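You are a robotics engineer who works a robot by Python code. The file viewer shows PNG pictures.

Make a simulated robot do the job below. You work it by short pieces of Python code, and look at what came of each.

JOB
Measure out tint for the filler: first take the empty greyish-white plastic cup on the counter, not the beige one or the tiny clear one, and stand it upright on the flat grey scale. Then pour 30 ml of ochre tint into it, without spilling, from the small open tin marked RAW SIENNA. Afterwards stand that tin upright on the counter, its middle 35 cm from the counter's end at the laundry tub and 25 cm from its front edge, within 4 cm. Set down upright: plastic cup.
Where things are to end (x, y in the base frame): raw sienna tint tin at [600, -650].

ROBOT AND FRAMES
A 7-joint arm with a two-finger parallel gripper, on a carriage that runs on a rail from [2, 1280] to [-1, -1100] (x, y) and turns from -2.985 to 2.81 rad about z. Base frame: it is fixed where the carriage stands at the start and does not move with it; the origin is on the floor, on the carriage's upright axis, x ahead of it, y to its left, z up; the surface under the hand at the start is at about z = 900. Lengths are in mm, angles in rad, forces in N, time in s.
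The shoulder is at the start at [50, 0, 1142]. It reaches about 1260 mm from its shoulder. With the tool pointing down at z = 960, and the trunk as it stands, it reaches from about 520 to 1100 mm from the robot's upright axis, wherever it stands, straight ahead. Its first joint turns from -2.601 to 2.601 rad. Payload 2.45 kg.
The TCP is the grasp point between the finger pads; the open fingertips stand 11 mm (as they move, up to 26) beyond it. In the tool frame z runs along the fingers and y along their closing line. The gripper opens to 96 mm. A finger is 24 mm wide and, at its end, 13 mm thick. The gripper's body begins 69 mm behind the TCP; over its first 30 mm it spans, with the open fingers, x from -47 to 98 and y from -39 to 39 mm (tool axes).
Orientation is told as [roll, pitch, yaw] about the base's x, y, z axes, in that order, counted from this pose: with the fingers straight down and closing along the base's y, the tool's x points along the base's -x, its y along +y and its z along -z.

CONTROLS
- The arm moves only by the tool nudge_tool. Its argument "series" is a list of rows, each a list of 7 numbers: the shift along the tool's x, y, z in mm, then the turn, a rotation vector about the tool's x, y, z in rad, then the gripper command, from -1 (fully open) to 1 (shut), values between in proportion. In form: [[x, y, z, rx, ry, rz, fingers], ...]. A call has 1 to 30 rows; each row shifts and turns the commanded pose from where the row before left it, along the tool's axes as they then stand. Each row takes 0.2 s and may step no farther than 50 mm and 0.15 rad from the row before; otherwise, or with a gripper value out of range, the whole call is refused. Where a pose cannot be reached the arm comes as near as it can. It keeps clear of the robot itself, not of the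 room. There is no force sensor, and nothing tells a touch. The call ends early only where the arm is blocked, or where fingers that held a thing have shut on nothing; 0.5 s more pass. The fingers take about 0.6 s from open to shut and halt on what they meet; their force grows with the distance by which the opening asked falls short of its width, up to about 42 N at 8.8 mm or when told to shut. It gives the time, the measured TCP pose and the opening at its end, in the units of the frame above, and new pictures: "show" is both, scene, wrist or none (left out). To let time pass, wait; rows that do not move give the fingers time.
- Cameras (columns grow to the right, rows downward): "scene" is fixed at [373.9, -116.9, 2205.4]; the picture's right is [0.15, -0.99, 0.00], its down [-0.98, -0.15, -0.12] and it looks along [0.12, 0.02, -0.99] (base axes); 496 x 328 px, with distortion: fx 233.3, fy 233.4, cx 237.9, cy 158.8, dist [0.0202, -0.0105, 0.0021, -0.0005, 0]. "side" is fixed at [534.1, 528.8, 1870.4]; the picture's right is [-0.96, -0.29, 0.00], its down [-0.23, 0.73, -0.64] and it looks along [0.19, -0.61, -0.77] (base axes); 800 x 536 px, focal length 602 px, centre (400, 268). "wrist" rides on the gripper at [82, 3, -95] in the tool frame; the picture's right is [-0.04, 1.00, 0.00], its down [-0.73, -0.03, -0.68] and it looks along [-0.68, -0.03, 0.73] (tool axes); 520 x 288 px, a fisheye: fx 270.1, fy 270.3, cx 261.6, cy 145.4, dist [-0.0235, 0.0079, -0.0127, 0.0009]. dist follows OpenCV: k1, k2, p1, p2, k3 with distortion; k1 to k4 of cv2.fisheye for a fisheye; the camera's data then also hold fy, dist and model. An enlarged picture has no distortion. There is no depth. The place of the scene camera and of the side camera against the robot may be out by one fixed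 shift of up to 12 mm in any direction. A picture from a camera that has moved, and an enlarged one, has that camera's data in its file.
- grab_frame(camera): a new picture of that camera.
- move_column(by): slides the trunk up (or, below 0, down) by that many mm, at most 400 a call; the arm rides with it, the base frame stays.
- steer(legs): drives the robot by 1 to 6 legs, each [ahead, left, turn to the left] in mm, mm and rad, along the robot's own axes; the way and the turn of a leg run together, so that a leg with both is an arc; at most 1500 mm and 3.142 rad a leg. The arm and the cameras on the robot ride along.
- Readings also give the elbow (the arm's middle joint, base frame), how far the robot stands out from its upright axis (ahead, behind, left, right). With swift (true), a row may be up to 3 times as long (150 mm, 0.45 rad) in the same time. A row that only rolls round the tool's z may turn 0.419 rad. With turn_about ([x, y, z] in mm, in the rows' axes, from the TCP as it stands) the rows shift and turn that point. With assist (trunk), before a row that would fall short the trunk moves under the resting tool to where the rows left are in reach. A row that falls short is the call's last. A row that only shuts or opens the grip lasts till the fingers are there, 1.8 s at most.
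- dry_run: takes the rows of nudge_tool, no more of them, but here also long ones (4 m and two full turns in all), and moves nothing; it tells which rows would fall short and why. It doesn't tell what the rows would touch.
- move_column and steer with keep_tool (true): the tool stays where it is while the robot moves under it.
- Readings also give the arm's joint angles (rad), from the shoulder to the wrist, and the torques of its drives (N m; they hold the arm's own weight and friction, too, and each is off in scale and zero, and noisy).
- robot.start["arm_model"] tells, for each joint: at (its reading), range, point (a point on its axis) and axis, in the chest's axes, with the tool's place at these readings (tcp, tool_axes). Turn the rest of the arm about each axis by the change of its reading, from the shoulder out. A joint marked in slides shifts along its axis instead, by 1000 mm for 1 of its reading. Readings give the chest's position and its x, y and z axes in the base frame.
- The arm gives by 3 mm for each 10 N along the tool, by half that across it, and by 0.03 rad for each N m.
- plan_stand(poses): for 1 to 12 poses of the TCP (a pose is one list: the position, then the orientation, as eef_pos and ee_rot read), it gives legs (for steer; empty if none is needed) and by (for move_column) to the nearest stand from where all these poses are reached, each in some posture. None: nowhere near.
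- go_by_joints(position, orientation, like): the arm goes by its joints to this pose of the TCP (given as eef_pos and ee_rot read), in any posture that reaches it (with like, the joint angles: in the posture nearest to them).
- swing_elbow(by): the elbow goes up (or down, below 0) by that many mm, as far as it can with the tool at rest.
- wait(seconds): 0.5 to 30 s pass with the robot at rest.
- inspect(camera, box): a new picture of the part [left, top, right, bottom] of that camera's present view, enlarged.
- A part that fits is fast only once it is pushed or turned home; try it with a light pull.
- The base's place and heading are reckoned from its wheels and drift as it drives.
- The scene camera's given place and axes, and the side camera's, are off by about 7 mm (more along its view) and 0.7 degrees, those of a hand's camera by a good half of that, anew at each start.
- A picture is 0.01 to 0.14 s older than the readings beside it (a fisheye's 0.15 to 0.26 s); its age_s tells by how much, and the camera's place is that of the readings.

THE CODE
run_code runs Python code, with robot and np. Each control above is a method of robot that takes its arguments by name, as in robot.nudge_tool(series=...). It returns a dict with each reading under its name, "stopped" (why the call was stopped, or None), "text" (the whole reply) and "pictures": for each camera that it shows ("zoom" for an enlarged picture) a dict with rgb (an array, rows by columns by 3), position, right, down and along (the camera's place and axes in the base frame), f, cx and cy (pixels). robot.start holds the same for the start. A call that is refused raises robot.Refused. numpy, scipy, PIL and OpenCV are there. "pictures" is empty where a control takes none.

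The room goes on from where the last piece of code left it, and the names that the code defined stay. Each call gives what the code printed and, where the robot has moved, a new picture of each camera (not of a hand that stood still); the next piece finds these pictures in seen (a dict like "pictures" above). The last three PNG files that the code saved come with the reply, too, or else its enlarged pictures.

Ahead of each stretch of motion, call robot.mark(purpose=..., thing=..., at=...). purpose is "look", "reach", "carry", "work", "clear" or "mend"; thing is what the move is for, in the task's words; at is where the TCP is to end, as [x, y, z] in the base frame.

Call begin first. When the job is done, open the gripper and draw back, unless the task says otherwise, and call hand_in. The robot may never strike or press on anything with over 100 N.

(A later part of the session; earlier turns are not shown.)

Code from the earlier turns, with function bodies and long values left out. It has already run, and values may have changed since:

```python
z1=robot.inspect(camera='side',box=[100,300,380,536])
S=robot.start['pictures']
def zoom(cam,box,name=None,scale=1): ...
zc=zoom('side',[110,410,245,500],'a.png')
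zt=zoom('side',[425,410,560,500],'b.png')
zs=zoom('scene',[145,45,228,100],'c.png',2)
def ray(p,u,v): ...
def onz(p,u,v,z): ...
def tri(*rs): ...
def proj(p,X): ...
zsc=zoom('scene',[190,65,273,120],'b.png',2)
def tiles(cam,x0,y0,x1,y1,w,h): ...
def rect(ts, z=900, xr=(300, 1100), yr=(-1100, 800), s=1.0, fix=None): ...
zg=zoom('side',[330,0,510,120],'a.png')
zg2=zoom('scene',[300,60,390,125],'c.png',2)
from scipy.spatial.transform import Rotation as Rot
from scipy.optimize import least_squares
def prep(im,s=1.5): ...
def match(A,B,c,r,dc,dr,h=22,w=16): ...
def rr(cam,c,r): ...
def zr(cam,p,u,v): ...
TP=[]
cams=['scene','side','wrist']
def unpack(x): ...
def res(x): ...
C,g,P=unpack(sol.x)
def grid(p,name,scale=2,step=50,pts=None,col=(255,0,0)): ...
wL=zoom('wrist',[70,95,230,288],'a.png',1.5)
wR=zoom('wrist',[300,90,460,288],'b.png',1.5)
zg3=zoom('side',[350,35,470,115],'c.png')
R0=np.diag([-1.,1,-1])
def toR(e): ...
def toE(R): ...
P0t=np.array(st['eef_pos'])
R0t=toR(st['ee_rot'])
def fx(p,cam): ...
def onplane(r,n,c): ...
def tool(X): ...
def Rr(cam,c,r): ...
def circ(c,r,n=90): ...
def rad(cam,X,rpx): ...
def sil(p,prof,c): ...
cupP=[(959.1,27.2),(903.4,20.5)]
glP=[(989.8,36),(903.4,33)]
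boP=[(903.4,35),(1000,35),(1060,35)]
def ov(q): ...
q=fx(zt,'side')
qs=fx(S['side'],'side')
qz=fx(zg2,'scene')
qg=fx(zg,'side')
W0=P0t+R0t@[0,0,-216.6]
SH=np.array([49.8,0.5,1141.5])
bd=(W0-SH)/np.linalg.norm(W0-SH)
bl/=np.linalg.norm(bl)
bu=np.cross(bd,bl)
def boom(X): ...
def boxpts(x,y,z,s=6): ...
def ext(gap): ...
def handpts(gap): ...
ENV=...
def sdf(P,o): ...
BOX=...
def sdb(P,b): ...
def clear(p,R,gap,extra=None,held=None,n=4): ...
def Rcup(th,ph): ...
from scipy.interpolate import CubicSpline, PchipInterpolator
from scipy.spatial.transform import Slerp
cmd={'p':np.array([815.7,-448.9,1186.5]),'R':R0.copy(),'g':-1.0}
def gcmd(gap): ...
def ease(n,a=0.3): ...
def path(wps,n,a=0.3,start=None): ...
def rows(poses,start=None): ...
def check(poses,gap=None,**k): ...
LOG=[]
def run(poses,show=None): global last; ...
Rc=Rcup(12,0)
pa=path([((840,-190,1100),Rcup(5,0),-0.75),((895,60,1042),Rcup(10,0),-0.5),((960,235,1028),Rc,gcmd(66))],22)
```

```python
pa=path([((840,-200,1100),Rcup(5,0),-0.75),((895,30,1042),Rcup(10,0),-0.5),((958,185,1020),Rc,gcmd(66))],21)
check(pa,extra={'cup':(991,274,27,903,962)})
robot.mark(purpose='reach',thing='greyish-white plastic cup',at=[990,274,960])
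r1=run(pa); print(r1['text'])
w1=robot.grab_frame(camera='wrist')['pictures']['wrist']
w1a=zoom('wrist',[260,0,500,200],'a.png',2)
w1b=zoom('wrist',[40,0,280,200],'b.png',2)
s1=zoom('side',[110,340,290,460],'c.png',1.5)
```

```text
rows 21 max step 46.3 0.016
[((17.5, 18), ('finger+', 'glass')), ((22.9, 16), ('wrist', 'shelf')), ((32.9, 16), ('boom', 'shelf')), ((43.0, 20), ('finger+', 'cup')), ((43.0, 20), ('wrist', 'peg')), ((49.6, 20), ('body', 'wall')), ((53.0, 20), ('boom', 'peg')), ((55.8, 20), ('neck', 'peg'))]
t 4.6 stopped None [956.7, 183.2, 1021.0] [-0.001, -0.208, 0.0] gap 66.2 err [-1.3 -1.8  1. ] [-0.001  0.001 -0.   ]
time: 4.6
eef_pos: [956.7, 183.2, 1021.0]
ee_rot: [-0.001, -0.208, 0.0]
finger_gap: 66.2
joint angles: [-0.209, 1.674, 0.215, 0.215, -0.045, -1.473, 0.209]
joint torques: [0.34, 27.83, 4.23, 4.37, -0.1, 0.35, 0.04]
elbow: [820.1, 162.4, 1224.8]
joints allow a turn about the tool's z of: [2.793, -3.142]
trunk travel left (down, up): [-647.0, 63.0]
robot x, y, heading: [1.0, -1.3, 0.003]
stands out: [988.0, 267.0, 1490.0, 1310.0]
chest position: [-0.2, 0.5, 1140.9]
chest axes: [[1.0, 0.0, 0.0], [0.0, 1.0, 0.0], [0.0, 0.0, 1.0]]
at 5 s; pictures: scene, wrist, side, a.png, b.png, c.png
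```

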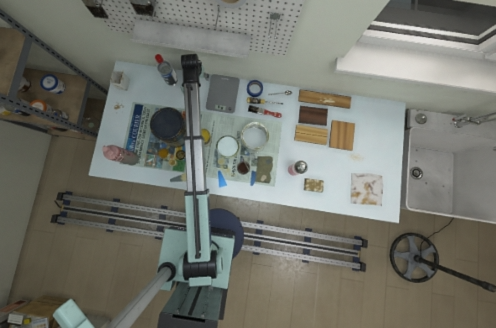

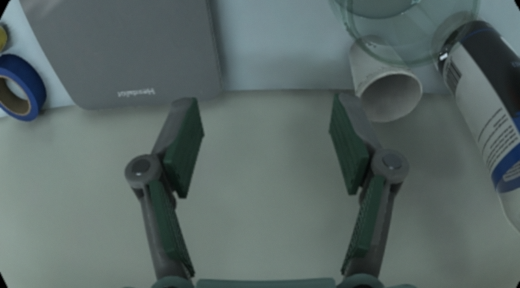

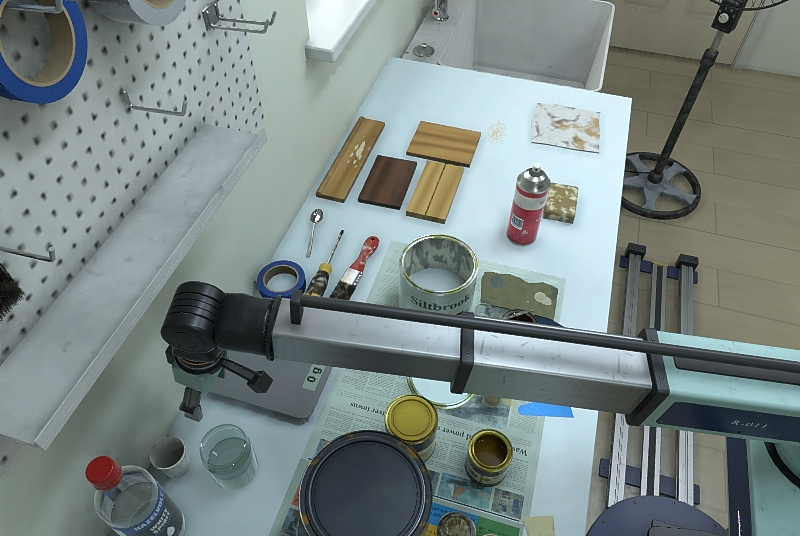

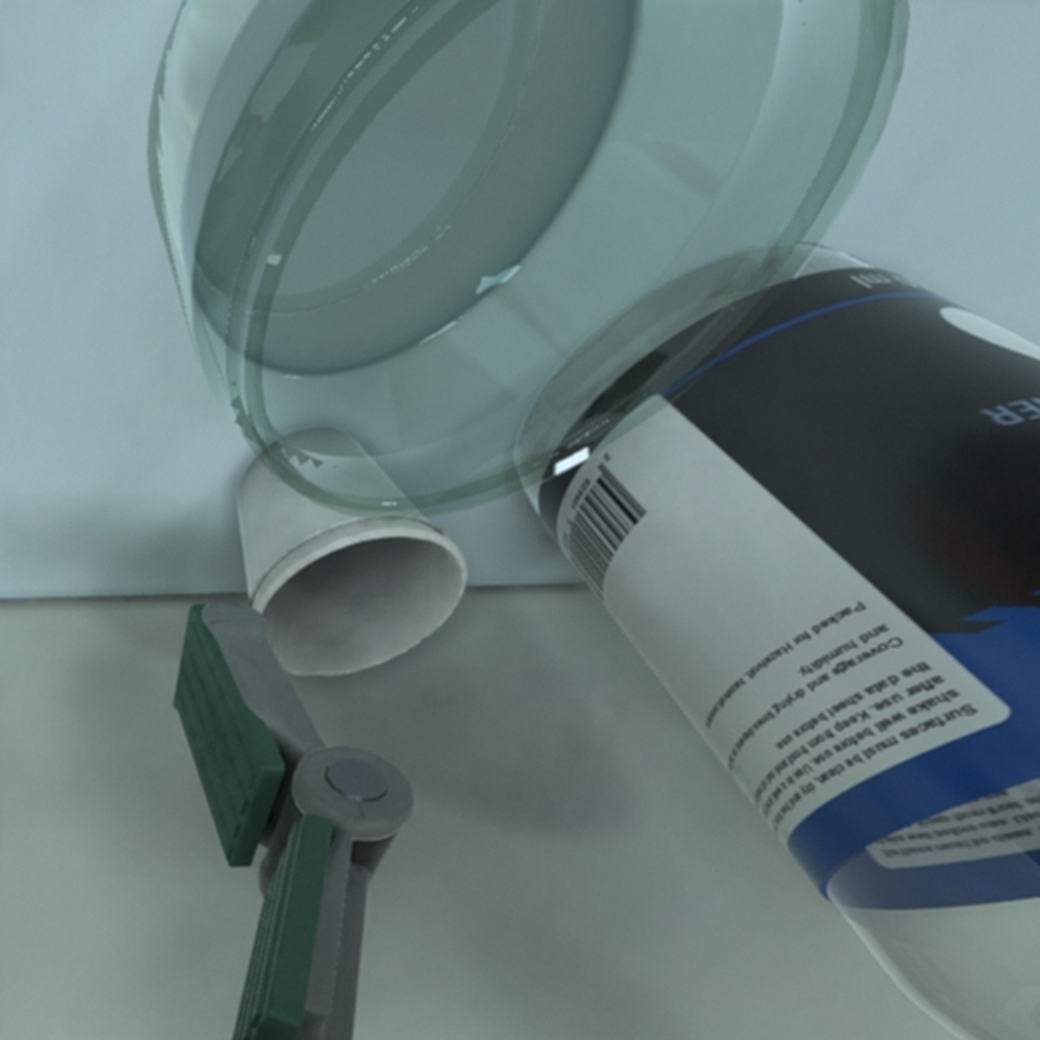

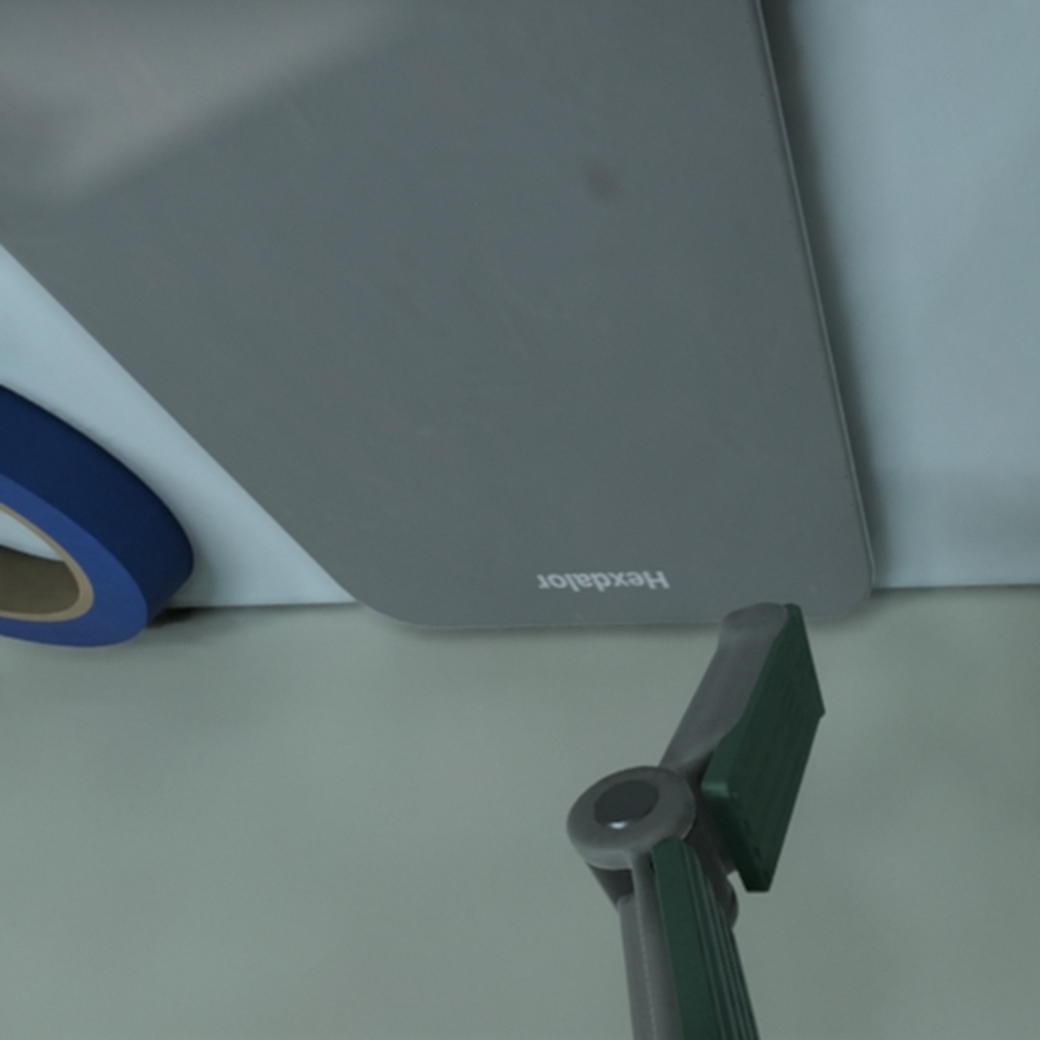

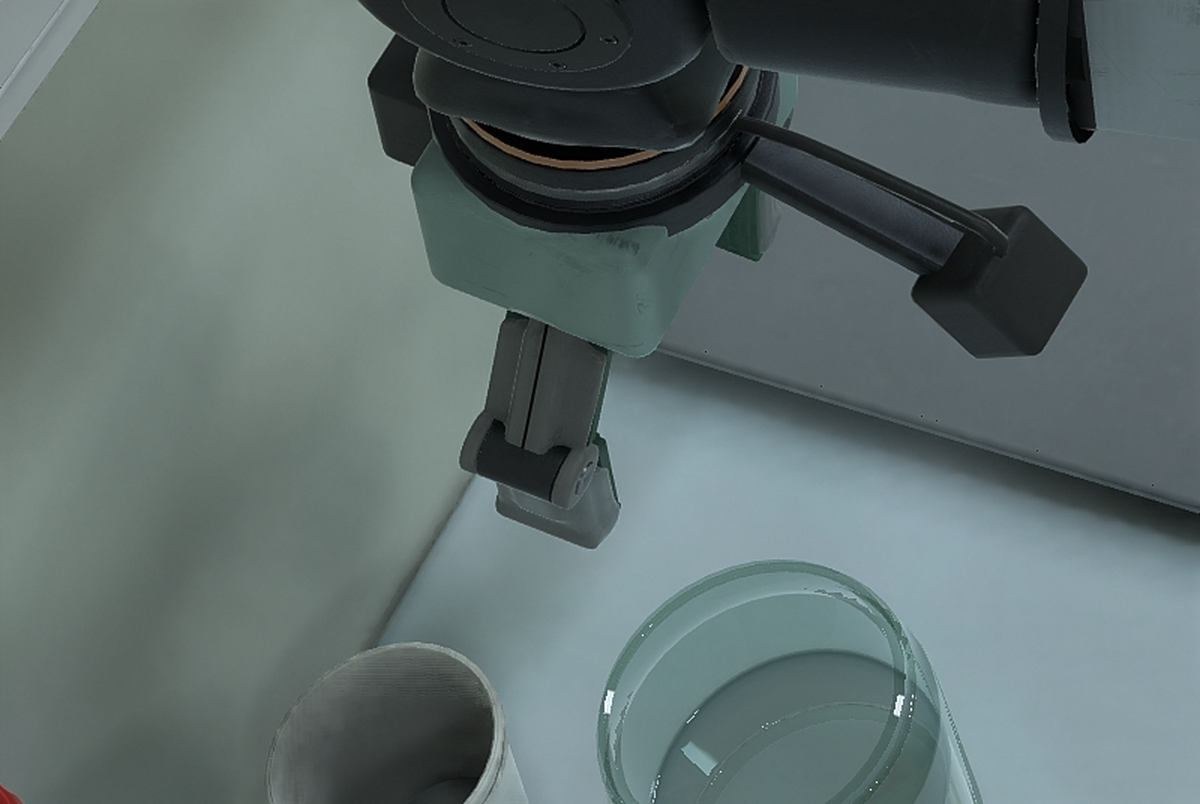

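```python
POSE=[(P0t,R0t,96.0),(np.array(r1['eef_pos']),toR(r1['ee_rot']),66.2)]
def ob(cam,p,u,v,i=0,s=1):
    o,d=ray(p,(u+0.5)/s-0.5 if s!=1 else u,(v+0.5)/s-0.5 if s!=1 else v); return (cam,i,o,d)
TQ={n:([(k,0,S[k]['position'],d) for k,d in o],cn) for n,o,cn in TP if n not in('cuprim','glassrim','tinrim','1104,246','1542,395')}
TQ['755,72'][0].append(ob('wrist',w1b,604,580,1,2))
TQ['spot']=([ob('wrist',w1b,602,181,1,2),ob('scene',zsc,293,343,0,2),ob('side',z1['pictures']['zoom'],458,196)],{})
TQ['bw1']=([ob('wrist',w1b,220,607,1,2)],{'z':1,'xb':1}); TQ['bw2']=([ob('wrist',w1a,520,585,1,2)],{'z':1,'xb':1})
# hand points: (obs, kind, sx, sy)
HP=[(ob('wrist',wL,530,82,0,1.5),'tip',1,-1),(ob('wrist',wL,573,198,0,1.5),'tip',-1,-1),(ob('wrist',wR,251,82,0,1.5),'tip',1,1),(ob('wrist',wR,219,196,0,1.5),'tip',-1,1),
(ob('wrist',wL,283,328,0,1.5),'kn',1,-1),(ob('wrist',wR,508,314,0,1.5),'kn',1,1),
(ob('side',zg3,491,302),'tip',1,-1),(ob('side',zg3,415,289),'tip',-1,-1),(ob('side',zg3,392,368),'kn',1,1),(ob('side',zg3,511,136),'kn',1,-1),(ob('scene',zg2,196,449,0,2),'kn',1,1),
(ob('wrist',w1a,191,606,1,2),'tip',1,1),(ob('wrist',w1a,173,704,1,2),'tip',-1,1),(ob('wrist',w1b,800,605,1,2),'tip',1,-1),(ob('wrist',w1b,826,712,1,2),'tip',-1,-1),
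(ob('wrist',w1a,357,779,1,2),'kn',1,1),(ob('wrist',w1b,626,802,1,2),'kn',1,-1),(ob('side',s1,586,477,1,1.5),'kn',1,1),(ob('side',s1,758,262,1,1.5),'tip',1,-1)]
def unp(x):
    n=len(POSE)
    Cc={k:(Rot.from_rotvec(x[6*i:6*i+3]).as_matrix(),x[6*i+3:6*i+6]) for i,k in enumerate(cams)}
    g=dict(zip(['z','xf','xb','ye','yl','wx','tz','kx','ky','kz'],x[18:28])); po=x[28:28+7*n].reshape(n,7)
    return Cc,g,po,x[28+7*n:].reshape(-1,3)
def trueray(o4,Cc,PR):
    k,i,o,d=o4
    if k!='wrist': return o+Cc[k][1],Cc[k][0]@d
    p,R,_=POSE[i]; p2,R2=PR[i]
    return p2+R2@(R.T@(o-p)+Cc[k][1]),R2@Cc[k][0]@R.T@d
def res2(x,verbose=False):
    Cc,g,po,P=unp(x); r=[]
    PR=[(POSE[i][0]+po[i,:3],Rot.from_rotvec(po[i,3:6]).as_matrix()@POSE[i][1]) for i in range(len(POSE))]
    for i,k in enumerate(cams):
        r+=list(x[6*i:6*i+3]/(0.005 if k=='wrist' else 0.01)); r+=list(x[6*i+3:6*i+6]/(3 if k=='wrist' else 9))
    r+=[(g['z']-900)/4,(g['xf']-350)/5,(g['ye']+1000)/5,(g['wx']-12)/0.5,(g['tz']-11)/3]
    r+=list(np.ravel(po[:,:3]/0.7))+list(np.ravel(po[:,3:6]/0.0015))+[po[0,6]/0.01]+[(po[i,6]-ext(POSE[i][2]))/3 for i in range(1,len(POSE))]
    def e(o4,X,s):
        o,d=trueray(o4,Cc,PR); v=X-o; L=np.linalg.norm(v); c=np.cross(v,d)
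        if verbose: print(o4[0][:2],o4[1],round(float(np.linalg.norm(c)),1),end='; ')
        return list(c/np.hypot(L*(0.0012 if o4[0]=='wrist' else 0.0004),s))
    for (n,(obs,cn)),X in zip(TQ.items(),P):
        if verbose: print('\n',n,X.round(1),end=' ')
        for o4 in obs: r+=e(o4,X,0.2)
        for k in cn: r.append((X[{'z':2,'x':0,'y':1}[k[0]]]-g[k])/(0.5 if k=='z' else 1.5))
    if verbose: print('\nhand')
    for o4,kind,sx,sy in HP:
        i=o4[1];h=POSE[i][2]/2
        Xt=[sx*g['wx'],sy*h,g['tz']+po[i,6]] if kind=='tip' else [sx*g['kx'],sy*(h+g['ky']),g['kz']+po[i,6]]
        r+=e(o4,PR[i][0]+PR[i][1]@Xt,0.4)
    return np.array(r)
def solve(verbose=True):
    global C,GG,PO,PTS
    Pi=[tri(*[(o,d) for k,i,o,d in obs])[0] if len(obs)>1 else onplane(obs[0][2:],[0,0,1],900) for obs,cn in TQ.values()]
    x0=np.r_[np.zeros(18),900,350,1040,-1000,720,12,9,14,12,-40,np.zeros(7*len(POSE)),np.ravel(Pi)]
    s=least_squares(res2,x0,x_scale='jac',max_nfev=12); s=least_squares(res2,s.x,loss='soft_l1',x_scale='jac',max_nfev=12)
    C,GG,PO,Pq=unp(s.x); PTS=dict(zip(TQ,Pq)); print(s.cost,{k:round(float(v),1) for k,v in GG.items()}); print(s.x[:18].reshape(3,6)); print(PO)
    if verbose: res2(s.x,True)
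solve()
def fw(p,r):
    R=toR(r['ee_rot']); q=dict(p); q['position']=p['position']+R@C['wrist'][1]
    for k in('right','down','along'): q[k]=R@C['wrist'][0]@R.T@p[k]
    return q
def fitcirc(rays,x0,fixz=None):
    def f(x):
        z=x[2] if fixz is None else fixz
        return [np.hypot(*(onplane(r,[0,0,1],z)[:2]-x[:2]))-x[3] for r in rays]+[0.001*(x[2]-x0[2])]
    s=least_squares(f,x0); return s.x.round(1),np.abs(s.fun).max().round(1)
def RS(q,pts,s=1): return [ray(q,(u+.5)/s-.5,(v+.5)/s-.5) for u,v in pts]
def cuprays(): return RS(fx(zc,'side'),[(475,560),(512,445),(600,358),(730,312),(840,350),(896,460),(868,575),(770,670),(630,708),(520,665)],2)+RS(fx(zs,'scene'),[(663,512),(690,452),(748,432),(808,455),(831,508),(805,567),(745,591),(688,570)],3)+RS(fw(w1a,r1),[(467,575),(445,540),(385,524),(310,545),(262,592),(320,675),(400,655),(450,615)],2)
print('\ncup',fitcirc(cuprays(),[990,274,960,27]))
```

```text
31.095839945595394 {'z': 902.1, 'xf': 347.2, 'xb': 1038.1, 'ye': -999.7, 'yl': 722.2, 'wx': 12.0, 'tz': 7.2, 'kx': 12.8, 'ky': 13.5, 'kz': -38.9}
[[-0.001 -0.015 -0.003  9.967 10.042  3.51 ]
 [-0.003  0.001  0.002  1.175  1.534 -9.515]
 [ 0.006  0.    -0.003 -1.073 -2.251  4.681]]
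[[ 0.159 -0.025 -0.226  0.001 -0.001  0.    -0.   ]
 [-0.159 -0.031  0.184 -0.002  0.001 -0.     9.624]]

 720,355 [744.   84.4 902.1] si 0 0.1; sc 0 0.1; 
 874,400 [699.8 -68.3 902.1] si 0 0.0; sc 0 0.0; 
 874,620 [482.  -68.7 902.1] si 0 0.1; sc 0 0.1; 
 720,648 [454.1  83.7 902.1] si 0 0.1; sc 0 0.1; 
 630,635 [466.9 172.9 902.1] si 0 0.1; sc 0 0.1; 
 812,705 [397.9  -7.5 902.1] si 0 0.0; sc 0 0.1; 
 848,695 [407.8 -43.  902.2] si 0 0.1; sc 0 0.2; 
 797,630 [472.1   7.7 902.2] si 0 0.1; sc 0 0.1; 
 1100,300 [ 798.9 -292.2  902. ] si 0 0.4; sc 0 0.6; 
 1553,430 [ 671.2 -741.5  902.3] si 0 0.6; sc 0 0.2; wr 0 0.4; 
 825,315 [783.7 -19.6 902. ] si 0 0.1; sc 0 0.2; wr 0 0.3; 
 665,315 [782.9 139.4 902.2] si 0 0.5; sc 0 0.9; 
 755,72 [1014.8   59.9  920.1] si 0 0.5; sc 0 0.3; wr 0 0.4; wr 1 0.4; 
 754,252 [840.   60.  920.2] si 0 0.0; sc 0 0.2; wr 0 0.3; 
 812,253 [838.7   4.7 922.1] si 0 0.1; sc 0 0.1; 
 1542,232 [ 863.9 -716.1  913.3] si 0 0.1; sc 0 0.2; wr 0 0.2; 
 front corner [ 347.5 -999.4  902. ] si 0 0.5; sc 0 0.3; 
 back corner [1037.9 -999.9  902.1] si 0 0.3; sc 0 0.2; wr 0 0.2; 
 front left [347.6 722.4 902.1] sc 0 0.1; 
 back left [1037.7  721.9  902.1] sc 0 0.1; 
 front s [346.3 143.  902.1] si 0 0.1; 
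 back s [1038.2  184.1  902.1] si 0 0.0; 
 back w [1037.9  218.5  902.1] wr 0 0.1; 
 hook1 [ 922.4 -136.5 1465.9] si 0 0.2; sc 0 0.2; 
 hook2 [ 922.2 -158.7 1466.2] si 0 0.1; sc 0 0.1; 
 hook3 [ 932.5   55.5 1464.8] si 0 0.2; sc 0 0.4; 
 screw [1014.4 -204.9 1261.9] si 0 0.1; sc 0 0.2; 
 shelf back [1014.8  -69.6 1328.9] si 0 0.1; sc 0 0.2; 
 shelf front left top [ 919.4  409.4 1341.1] si 0 0.1; sc 0 0.2; 
 bottlecap [ 965.6  370.2 1142.5] si 0 0.1; sc 0 0.3; 
 spot [912.6 107.1 919.6] wr 1 0.2; sc 0 0.2; si 0 1.0; 
 bw1 [1038.1  -96.1  902.1] wr 1 0.0; 
 bw2 [1038.7  372.   902.2] wr 1 0.1; 
hand
wr 0 0.9; wr 0 0.7; wr 0 0.6; wr 0 0.6; wr 0 0.7; wr 0 0.3; si 0 0.5; si 0 0.7; si 0 0.6; si 0 0.4; sc 0 1.3; wr 1 0.4; wr 1 0.3; wr 1 0.4; wr 1 0.4; wr 1 0.7; wr 1 0.8; si 1 0.8; si 1 1.7; 
cup (array([990.3, 274.4, 961.4,  27.1]), np.float64(1.7))
at 5 s; pictures: none, as the robot has not moved
```

```python
def handpts(gap):
    e=ext(gap)*0.85;h=gap/2;d={}
    f=np.vstack([boxpts((-12,12),(h,h+13),(-34+e,9+e),4),boxpts((-14,14),(h+5,h+21),(-47+e,-31+e),4)]+[boxpts((-12,12),(y-8,y+8),(z-3,z+3)) for y,z in np.linspace([h+13,-39+e],[28,-75],5)])
    d['finger+']=f; d['finger-']=f*[1,-1,1]
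    d['body']=np.vstack([boxpts((-28,28),(-39,39),(-150,-75)),boxpts((-47,-28),(-22,22),(-125,-80))])
    d['cam']=np.vstack([boxpts((65,104),(-16,18),(-117,-75)),boxpts((30,70),(-10,10),(-135,-100))])
    return d
CUP=np.array([990.3,274.4,961.4])
pb=path([((978,250,1006),Rc,gcmd(66)),((985,274.5,990),Rc,gcmd(66))],7,a=0.45)
check(pb,extra={'cup':(990.3,274.4,27,903,962)})
r2=run(pb)
w2=zoom('wrist',[140,0,440,230]); q=fw(w2,r2)
def ov(q): return np.vstack([sil(q,[(961.4,27.1),(902,20)],CUP),sil(q,[(991,36.5)],(900,249.5)),sil(q,[(z,37) for z in(930,960,990,1020)],(965.6,370.4))])
grid(q,'a.png',2,pts=ov(q))
s2=zoom('side',[90,380,270,500],'b.png',1.5)
```

```text
rows 7 max step 25.3 0.0
[((5.0, 6), ('finger+', 'bottle')), ((10.8, 6), ('finger-', 'cup')), ((11.0, 6), ('finger+', 'cup')), ((17.9, 0), ('finger+', 'glass')), ((19.6, 5), ('wrist', 'peg')), ((20.0, 6), ('body', 'bottle')), ((23.7, 6), ('body', 'wall')), ((25.2, 0), ('wrist', 'shelf'))]
t 6.6 stopped None [985.4, 272.8, 991.5] [-0.001, -0.208, 0.0] gap 66.2 err [ 0.4 -1.7  1.5] [-0.001  0.001 -0.   ]
at 7 s; pictures: scene, wrist, side, a.png, b.png
```

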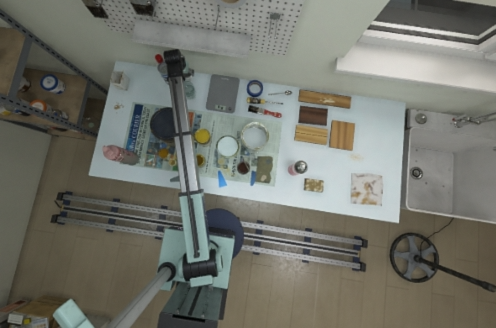

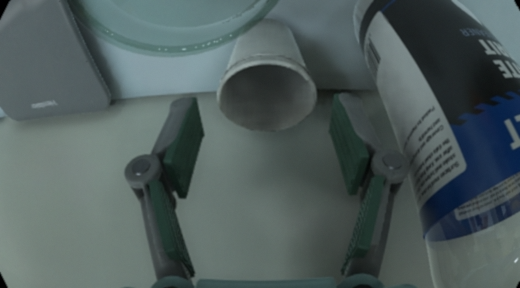

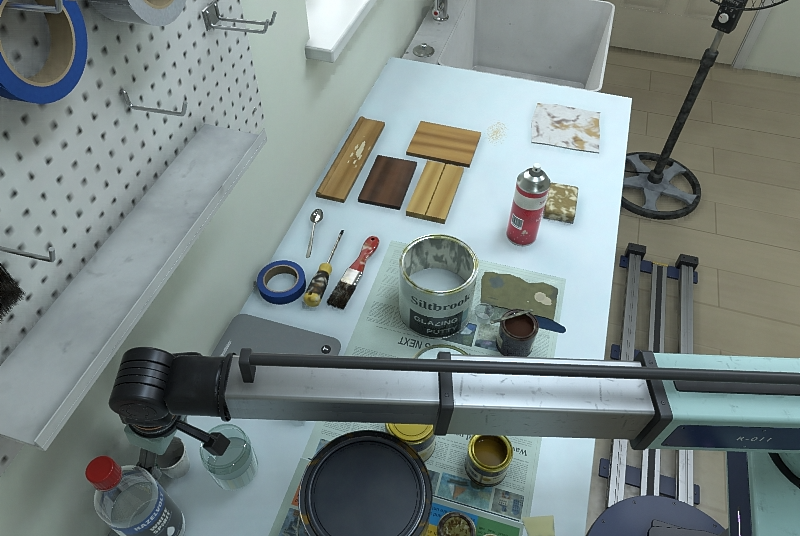

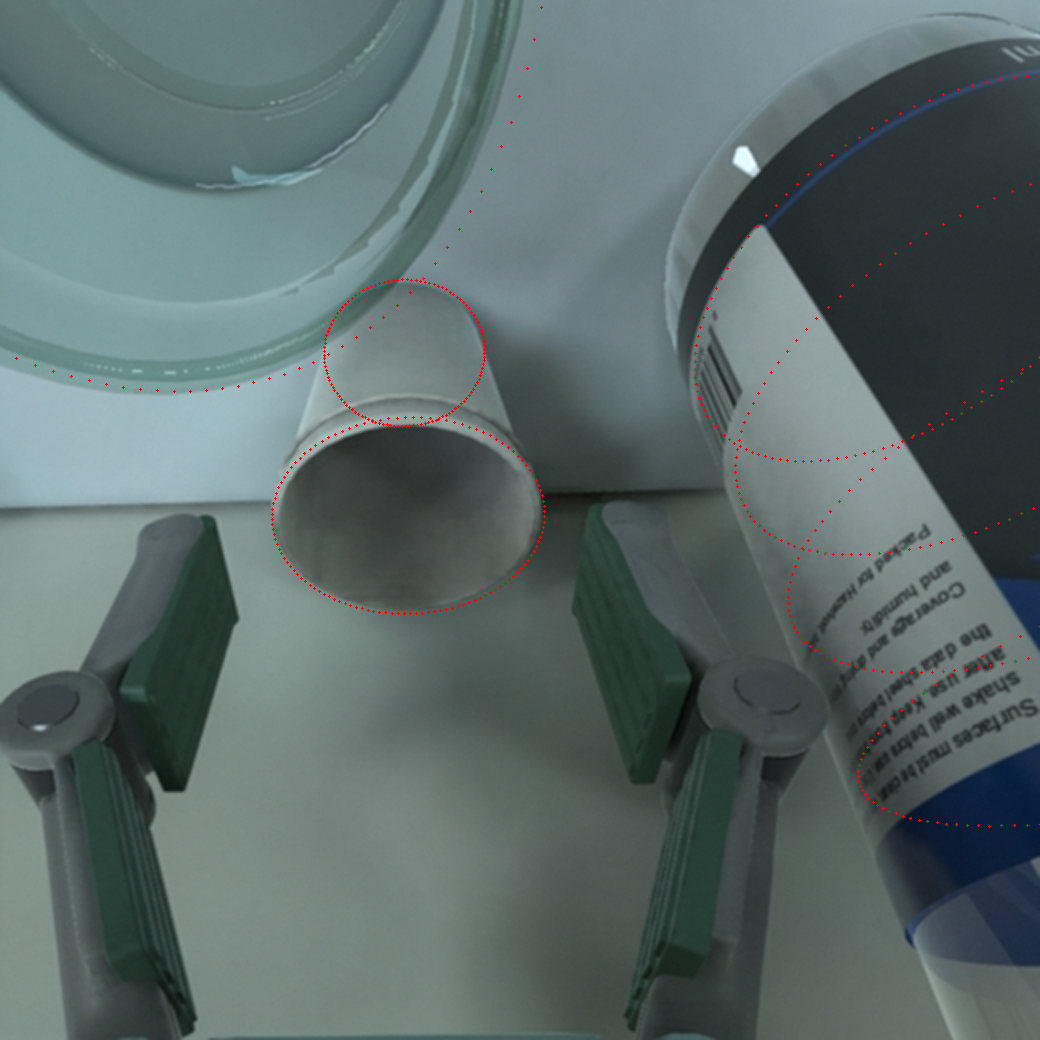

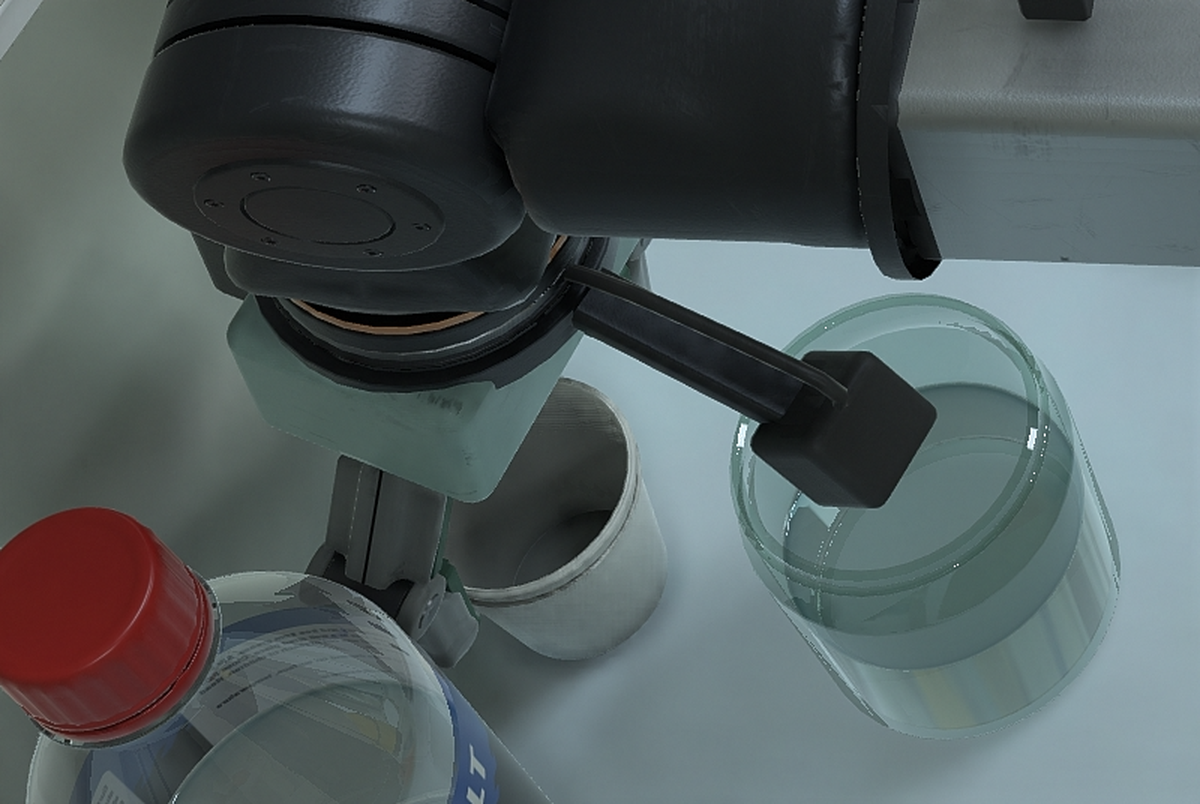

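```python
pc=path([((990.5,275,952.5),Rc,gcmd(66))],6,a=0.45)
check(pc)
pc+=[(pc[-1][0],Rc,gcmd(49.5))]
r3=run(pc)
w3=zoom('wrist',[140,0,440,230]); q=fw(w3,r3)
grid(q,'a.png',2,pts=sil(q,[(961.4,27.1),(902,20)],CUP))
```

```text
rows 6 max step 11.1 0.0
[((4.7, 3), ('finger+', 'bottle')), ((11.2, 5), ('cam', 'glass')), ((16.7, 5), ('boom', 'big')), ((18.2, 5), ('body', 'wall')), ((18.3, 5), ('neck', 'bottle')), ((19.5, 4), ('body', 'bottle')), ((19.8, 0), ('wrist', 'peg')), ((23.9, 5), ('wrist', 'cap'))]
t 8.7 stopped None [992.3, 274.8, 954.0] [-0.001, -0.208, 0.0] gap 49.1 err [ 1.8 -0.2  1.5] [-0.001  0.001 -0.   ]
at 9 s; pictures: scene, wrist, side, a.png
```

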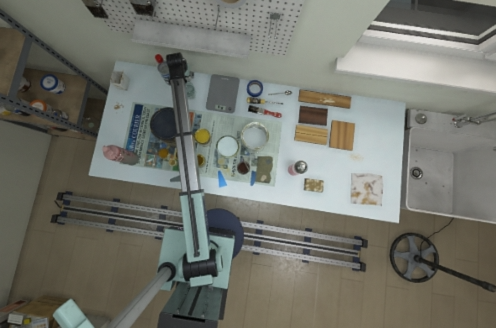

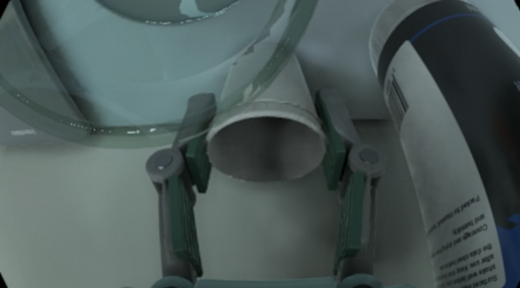

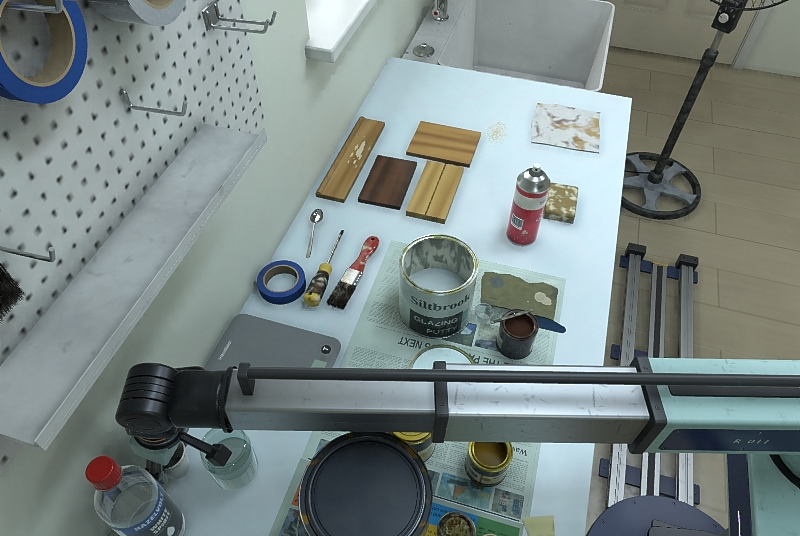

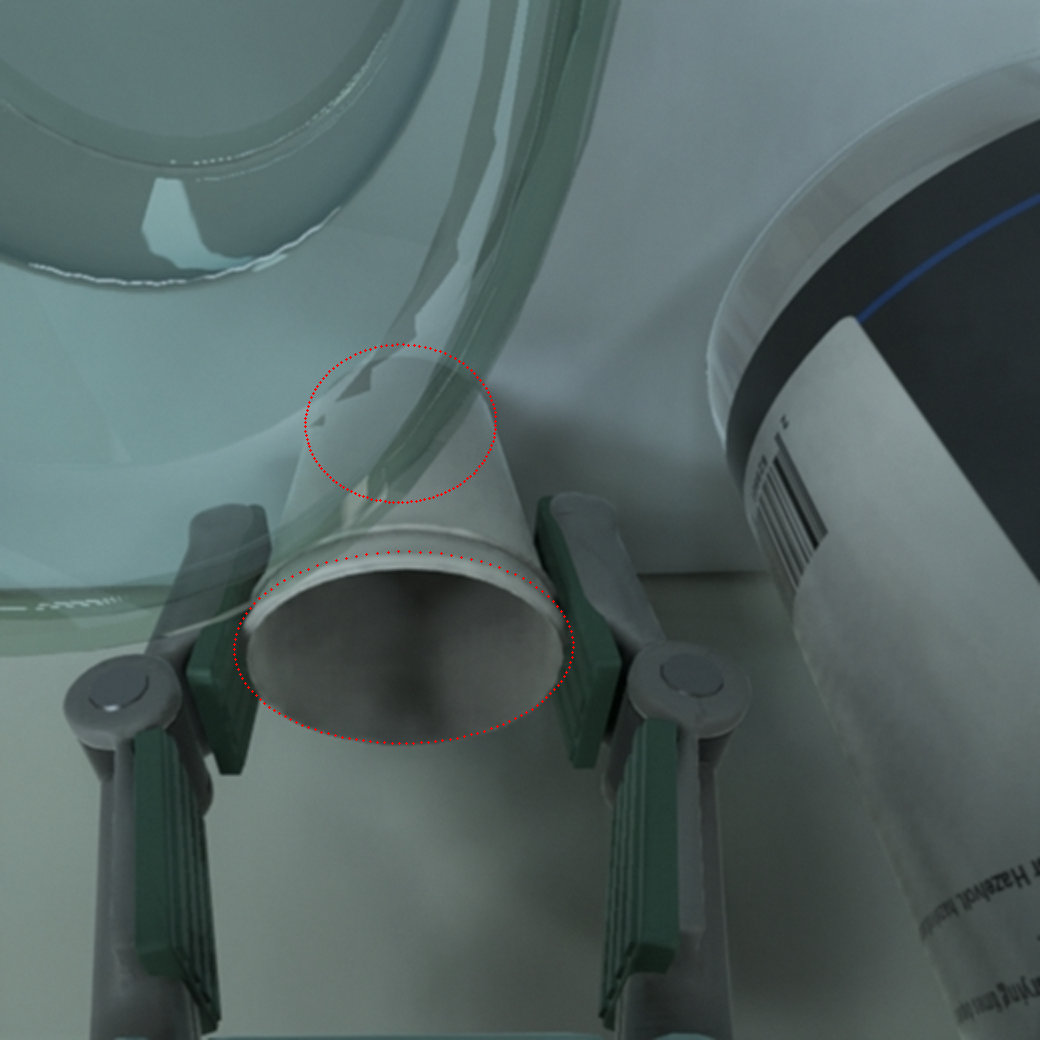

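```python
r3=run([(cmd['p'],Rc,gcmd(44.5))])
w3=zoom('wrist',[140,0,440,230]); q=fw(w3,r3)
grid(q,'a.png',2,pts=sil(q,[(961.4,27.1),(902,20)],CUP))
```

```text
t 9.3 stopped None [992.2, 274.8, 954.4] [-0.001, -0.208, 0.0] gap 47.3 err [ 1.7 -0.2  1.9] [-0.001  0.001 -0.   ]
at 9 s; pictures: scene, wrist, side, a.png
```

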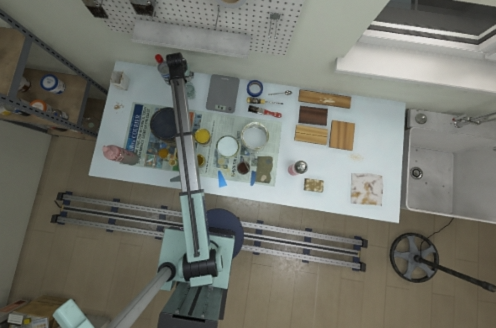

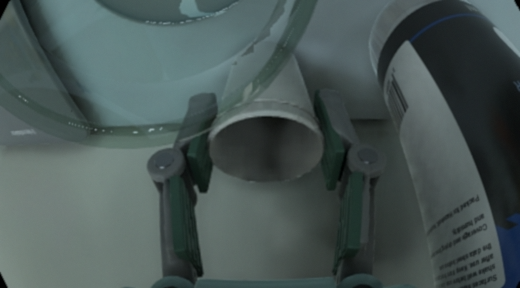

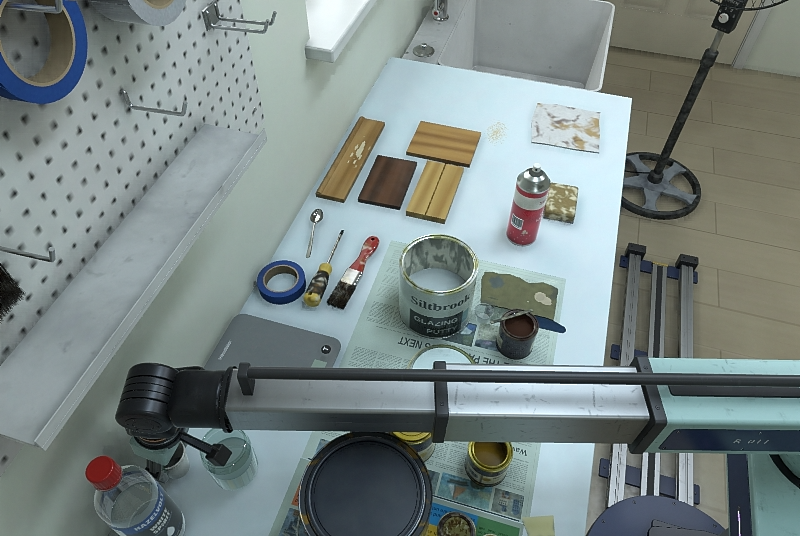

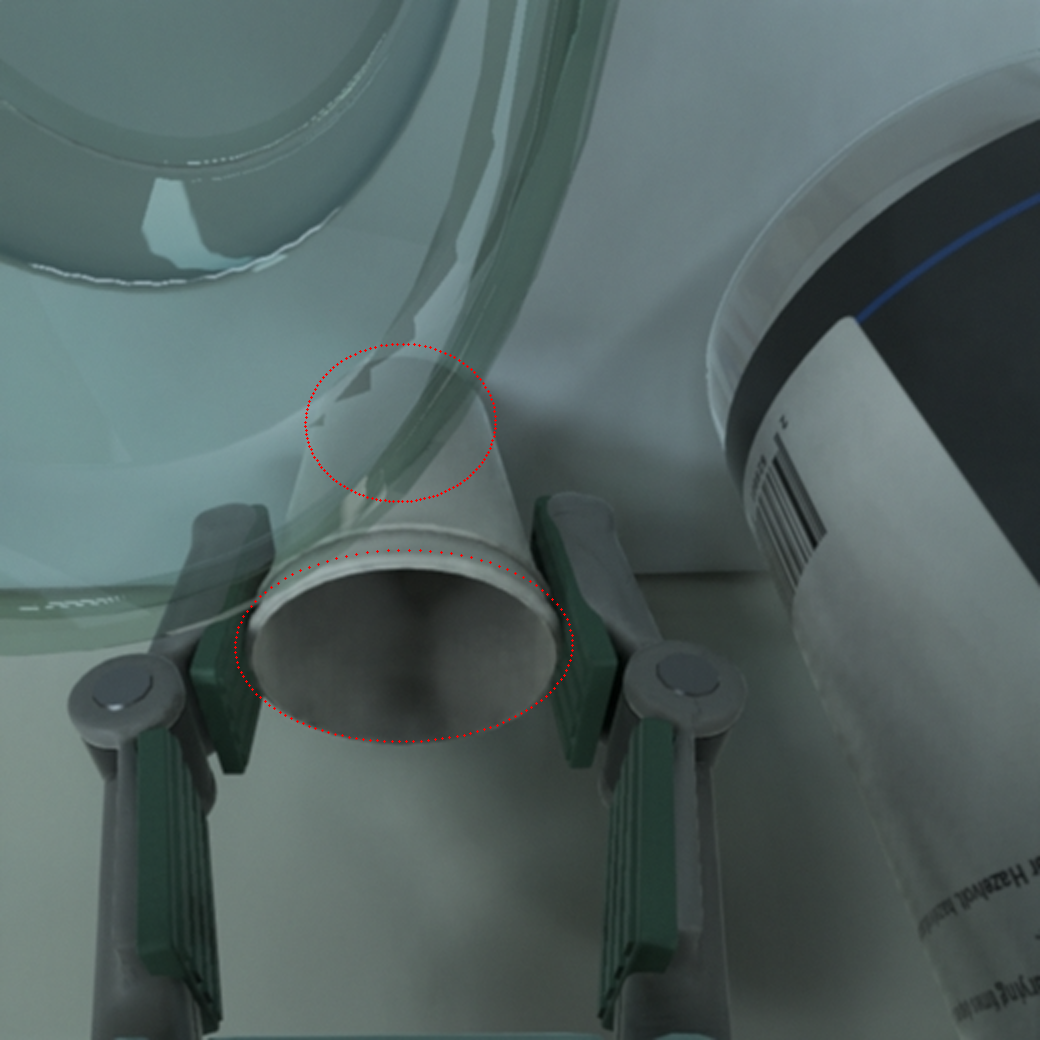

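```python
pg=np.array(r3['eef_pos'])
heldcup=(np.vstack([circ([CUP[0],CUP[1],z],r,24) for z,r in [(902,20),(930,24),(961,27)]])-cmd['p'])@Rc
gc=cmd['g']
pd=path([((987,266,982),Rc,gc),((978,190,996),Rc,gc),((942,92,996),Rc,gc),((926,60,980),Rc,gc)],16,a=0.35)
check(pd[2:],gap=48,held=heldcup)
robot.mark(purpose='carry',thing='greyish-white plastic cup',at=[926,60,971])
r4=run(pd)
w4=zoom('wrist',[140,0,440,230]); q=fw(w4,r4); dp=np.array(r4['eef_pos'])-pg
grid(q,'a.png',2,pts=sil(q,[(961.4+dp[2],27.1),(902+dp[2],20)],CUP+dp))
s4=zoom('side',[190,300,370,420],'b.png',1.5)
```

```text
rows 14 max step 27.8 0.0
[((6.5, 13), ('held', 'scale')), ((16.4, 0), ('held', 'counter')), ((16.6, 0), ('finger+', 'bottle')), ((19.8, 0), ('body', 'wall')), ((20.3, 2), ('wrist', 'peg')), ((21.4, 2), ('held', 'glass')), ((22.4, 0), ('held', 'wall')), ((22.6, 0), ('body', 'bottle'))]
t 13.0 stopped None [926.0, 60.0, 980.3] [-0.001, -0.208, 0.0] gap 47.5 err [0.  0.  0.3] [-0.001  0.001 -0.   ]
at 13 s; pictures: scene, wrist, side, a.png, b.png
```

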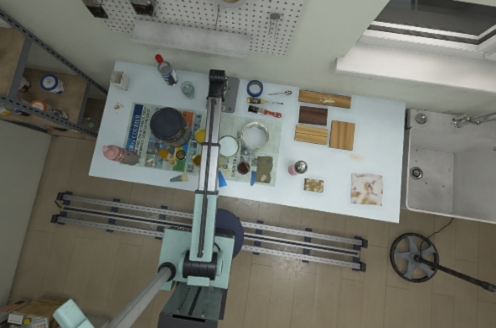

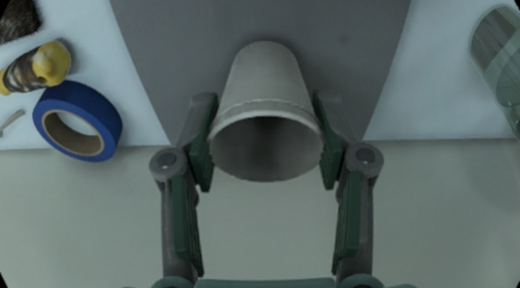

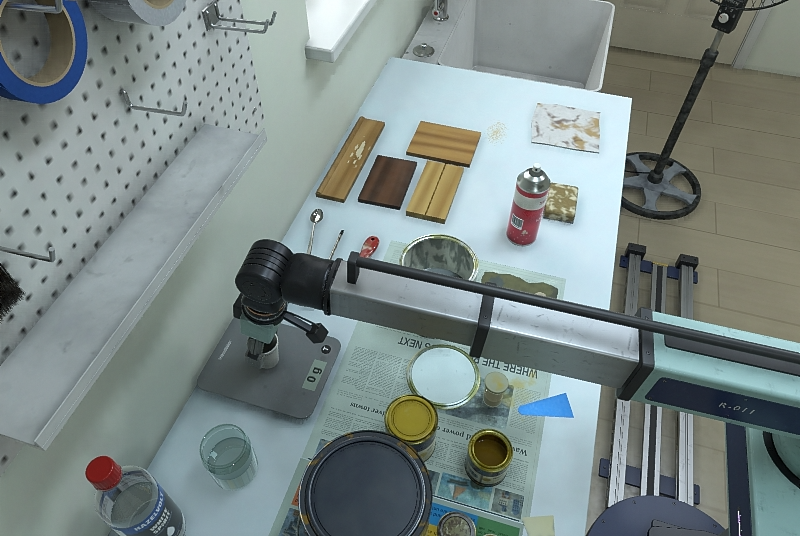

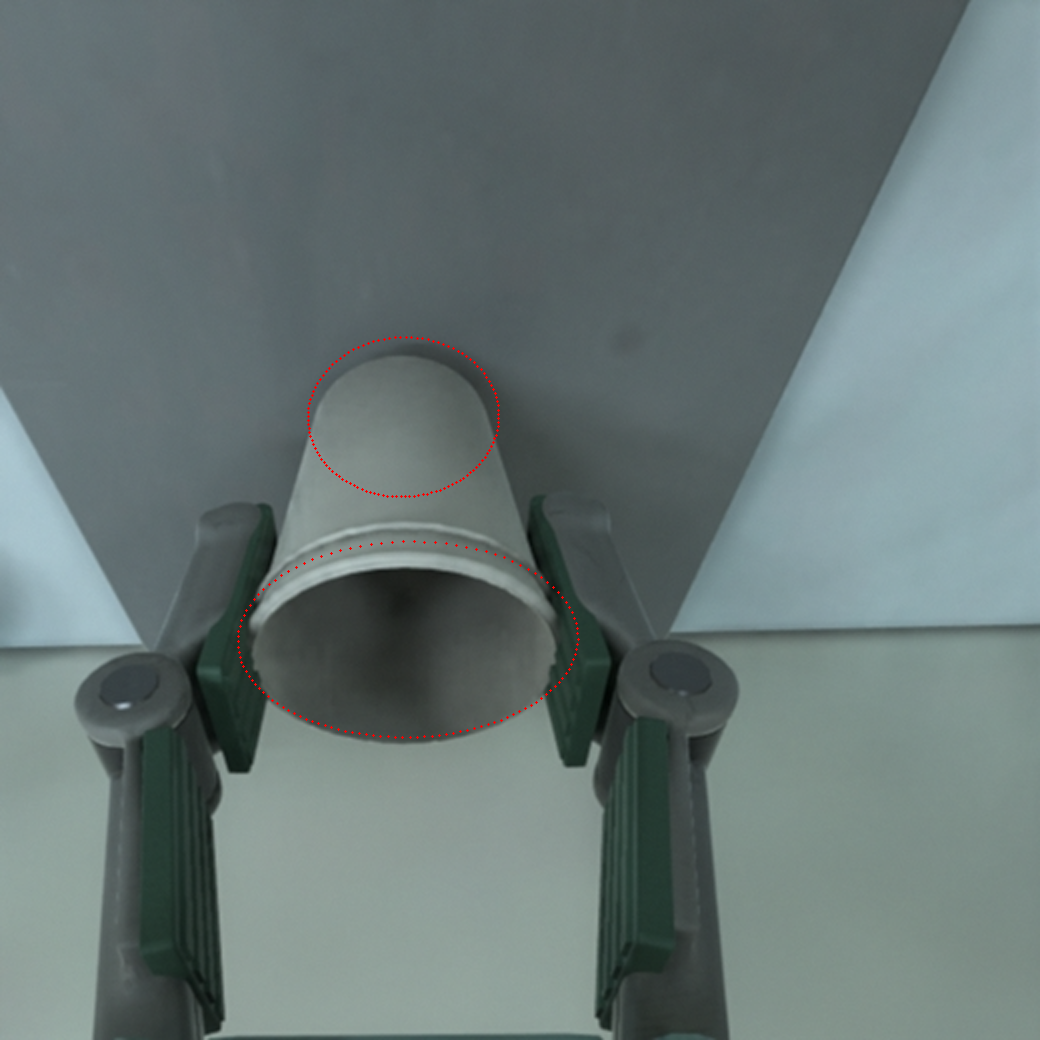

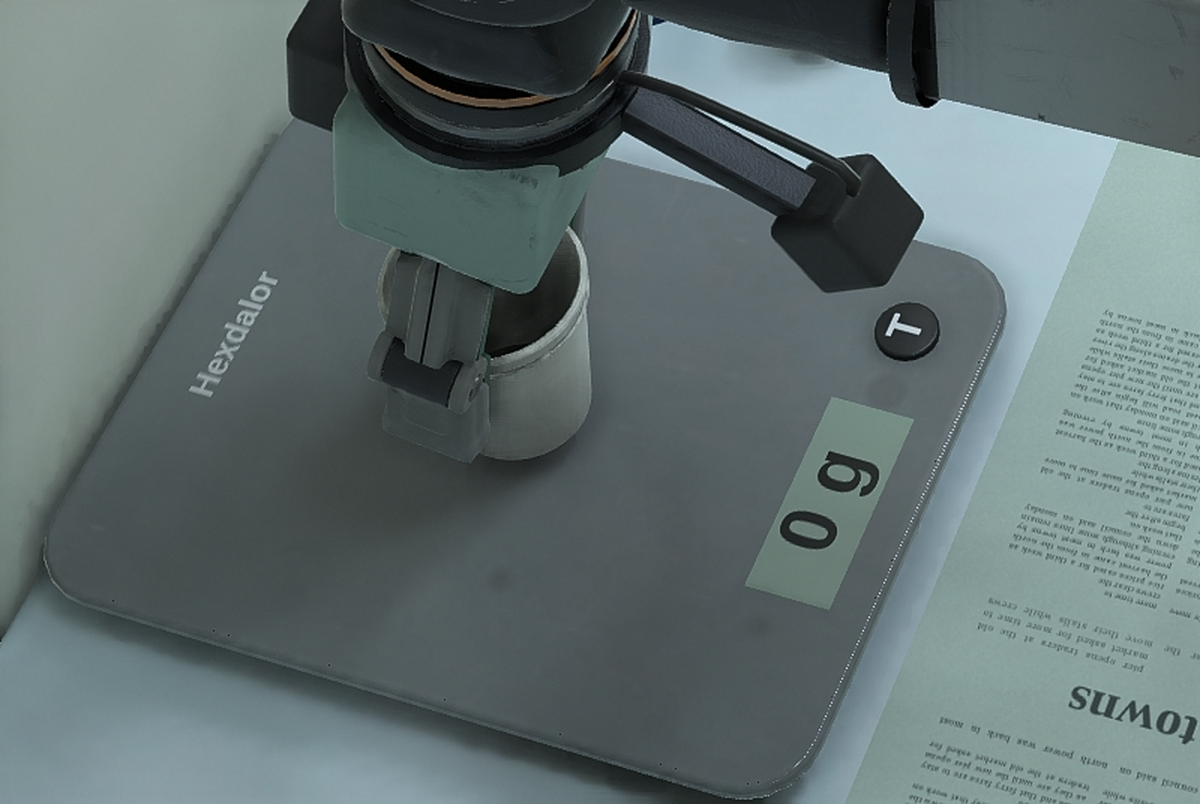

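```python
r5=run(path([((926,60,971.2),Rc,gc)],4,a=0.5))
s5=zoom('side',[225,320,360,410],'b.png')
```

```text
t 13.9 stopped None [926.1, 59.5, 972.2] [-0.001, -0.208, 0.0] gap 47.5 err [ 0.1 -0.5  1. ] [-0.001  0.001 -0.   ]
at 14 s; pictures: scene, wrist, side, b.png
```

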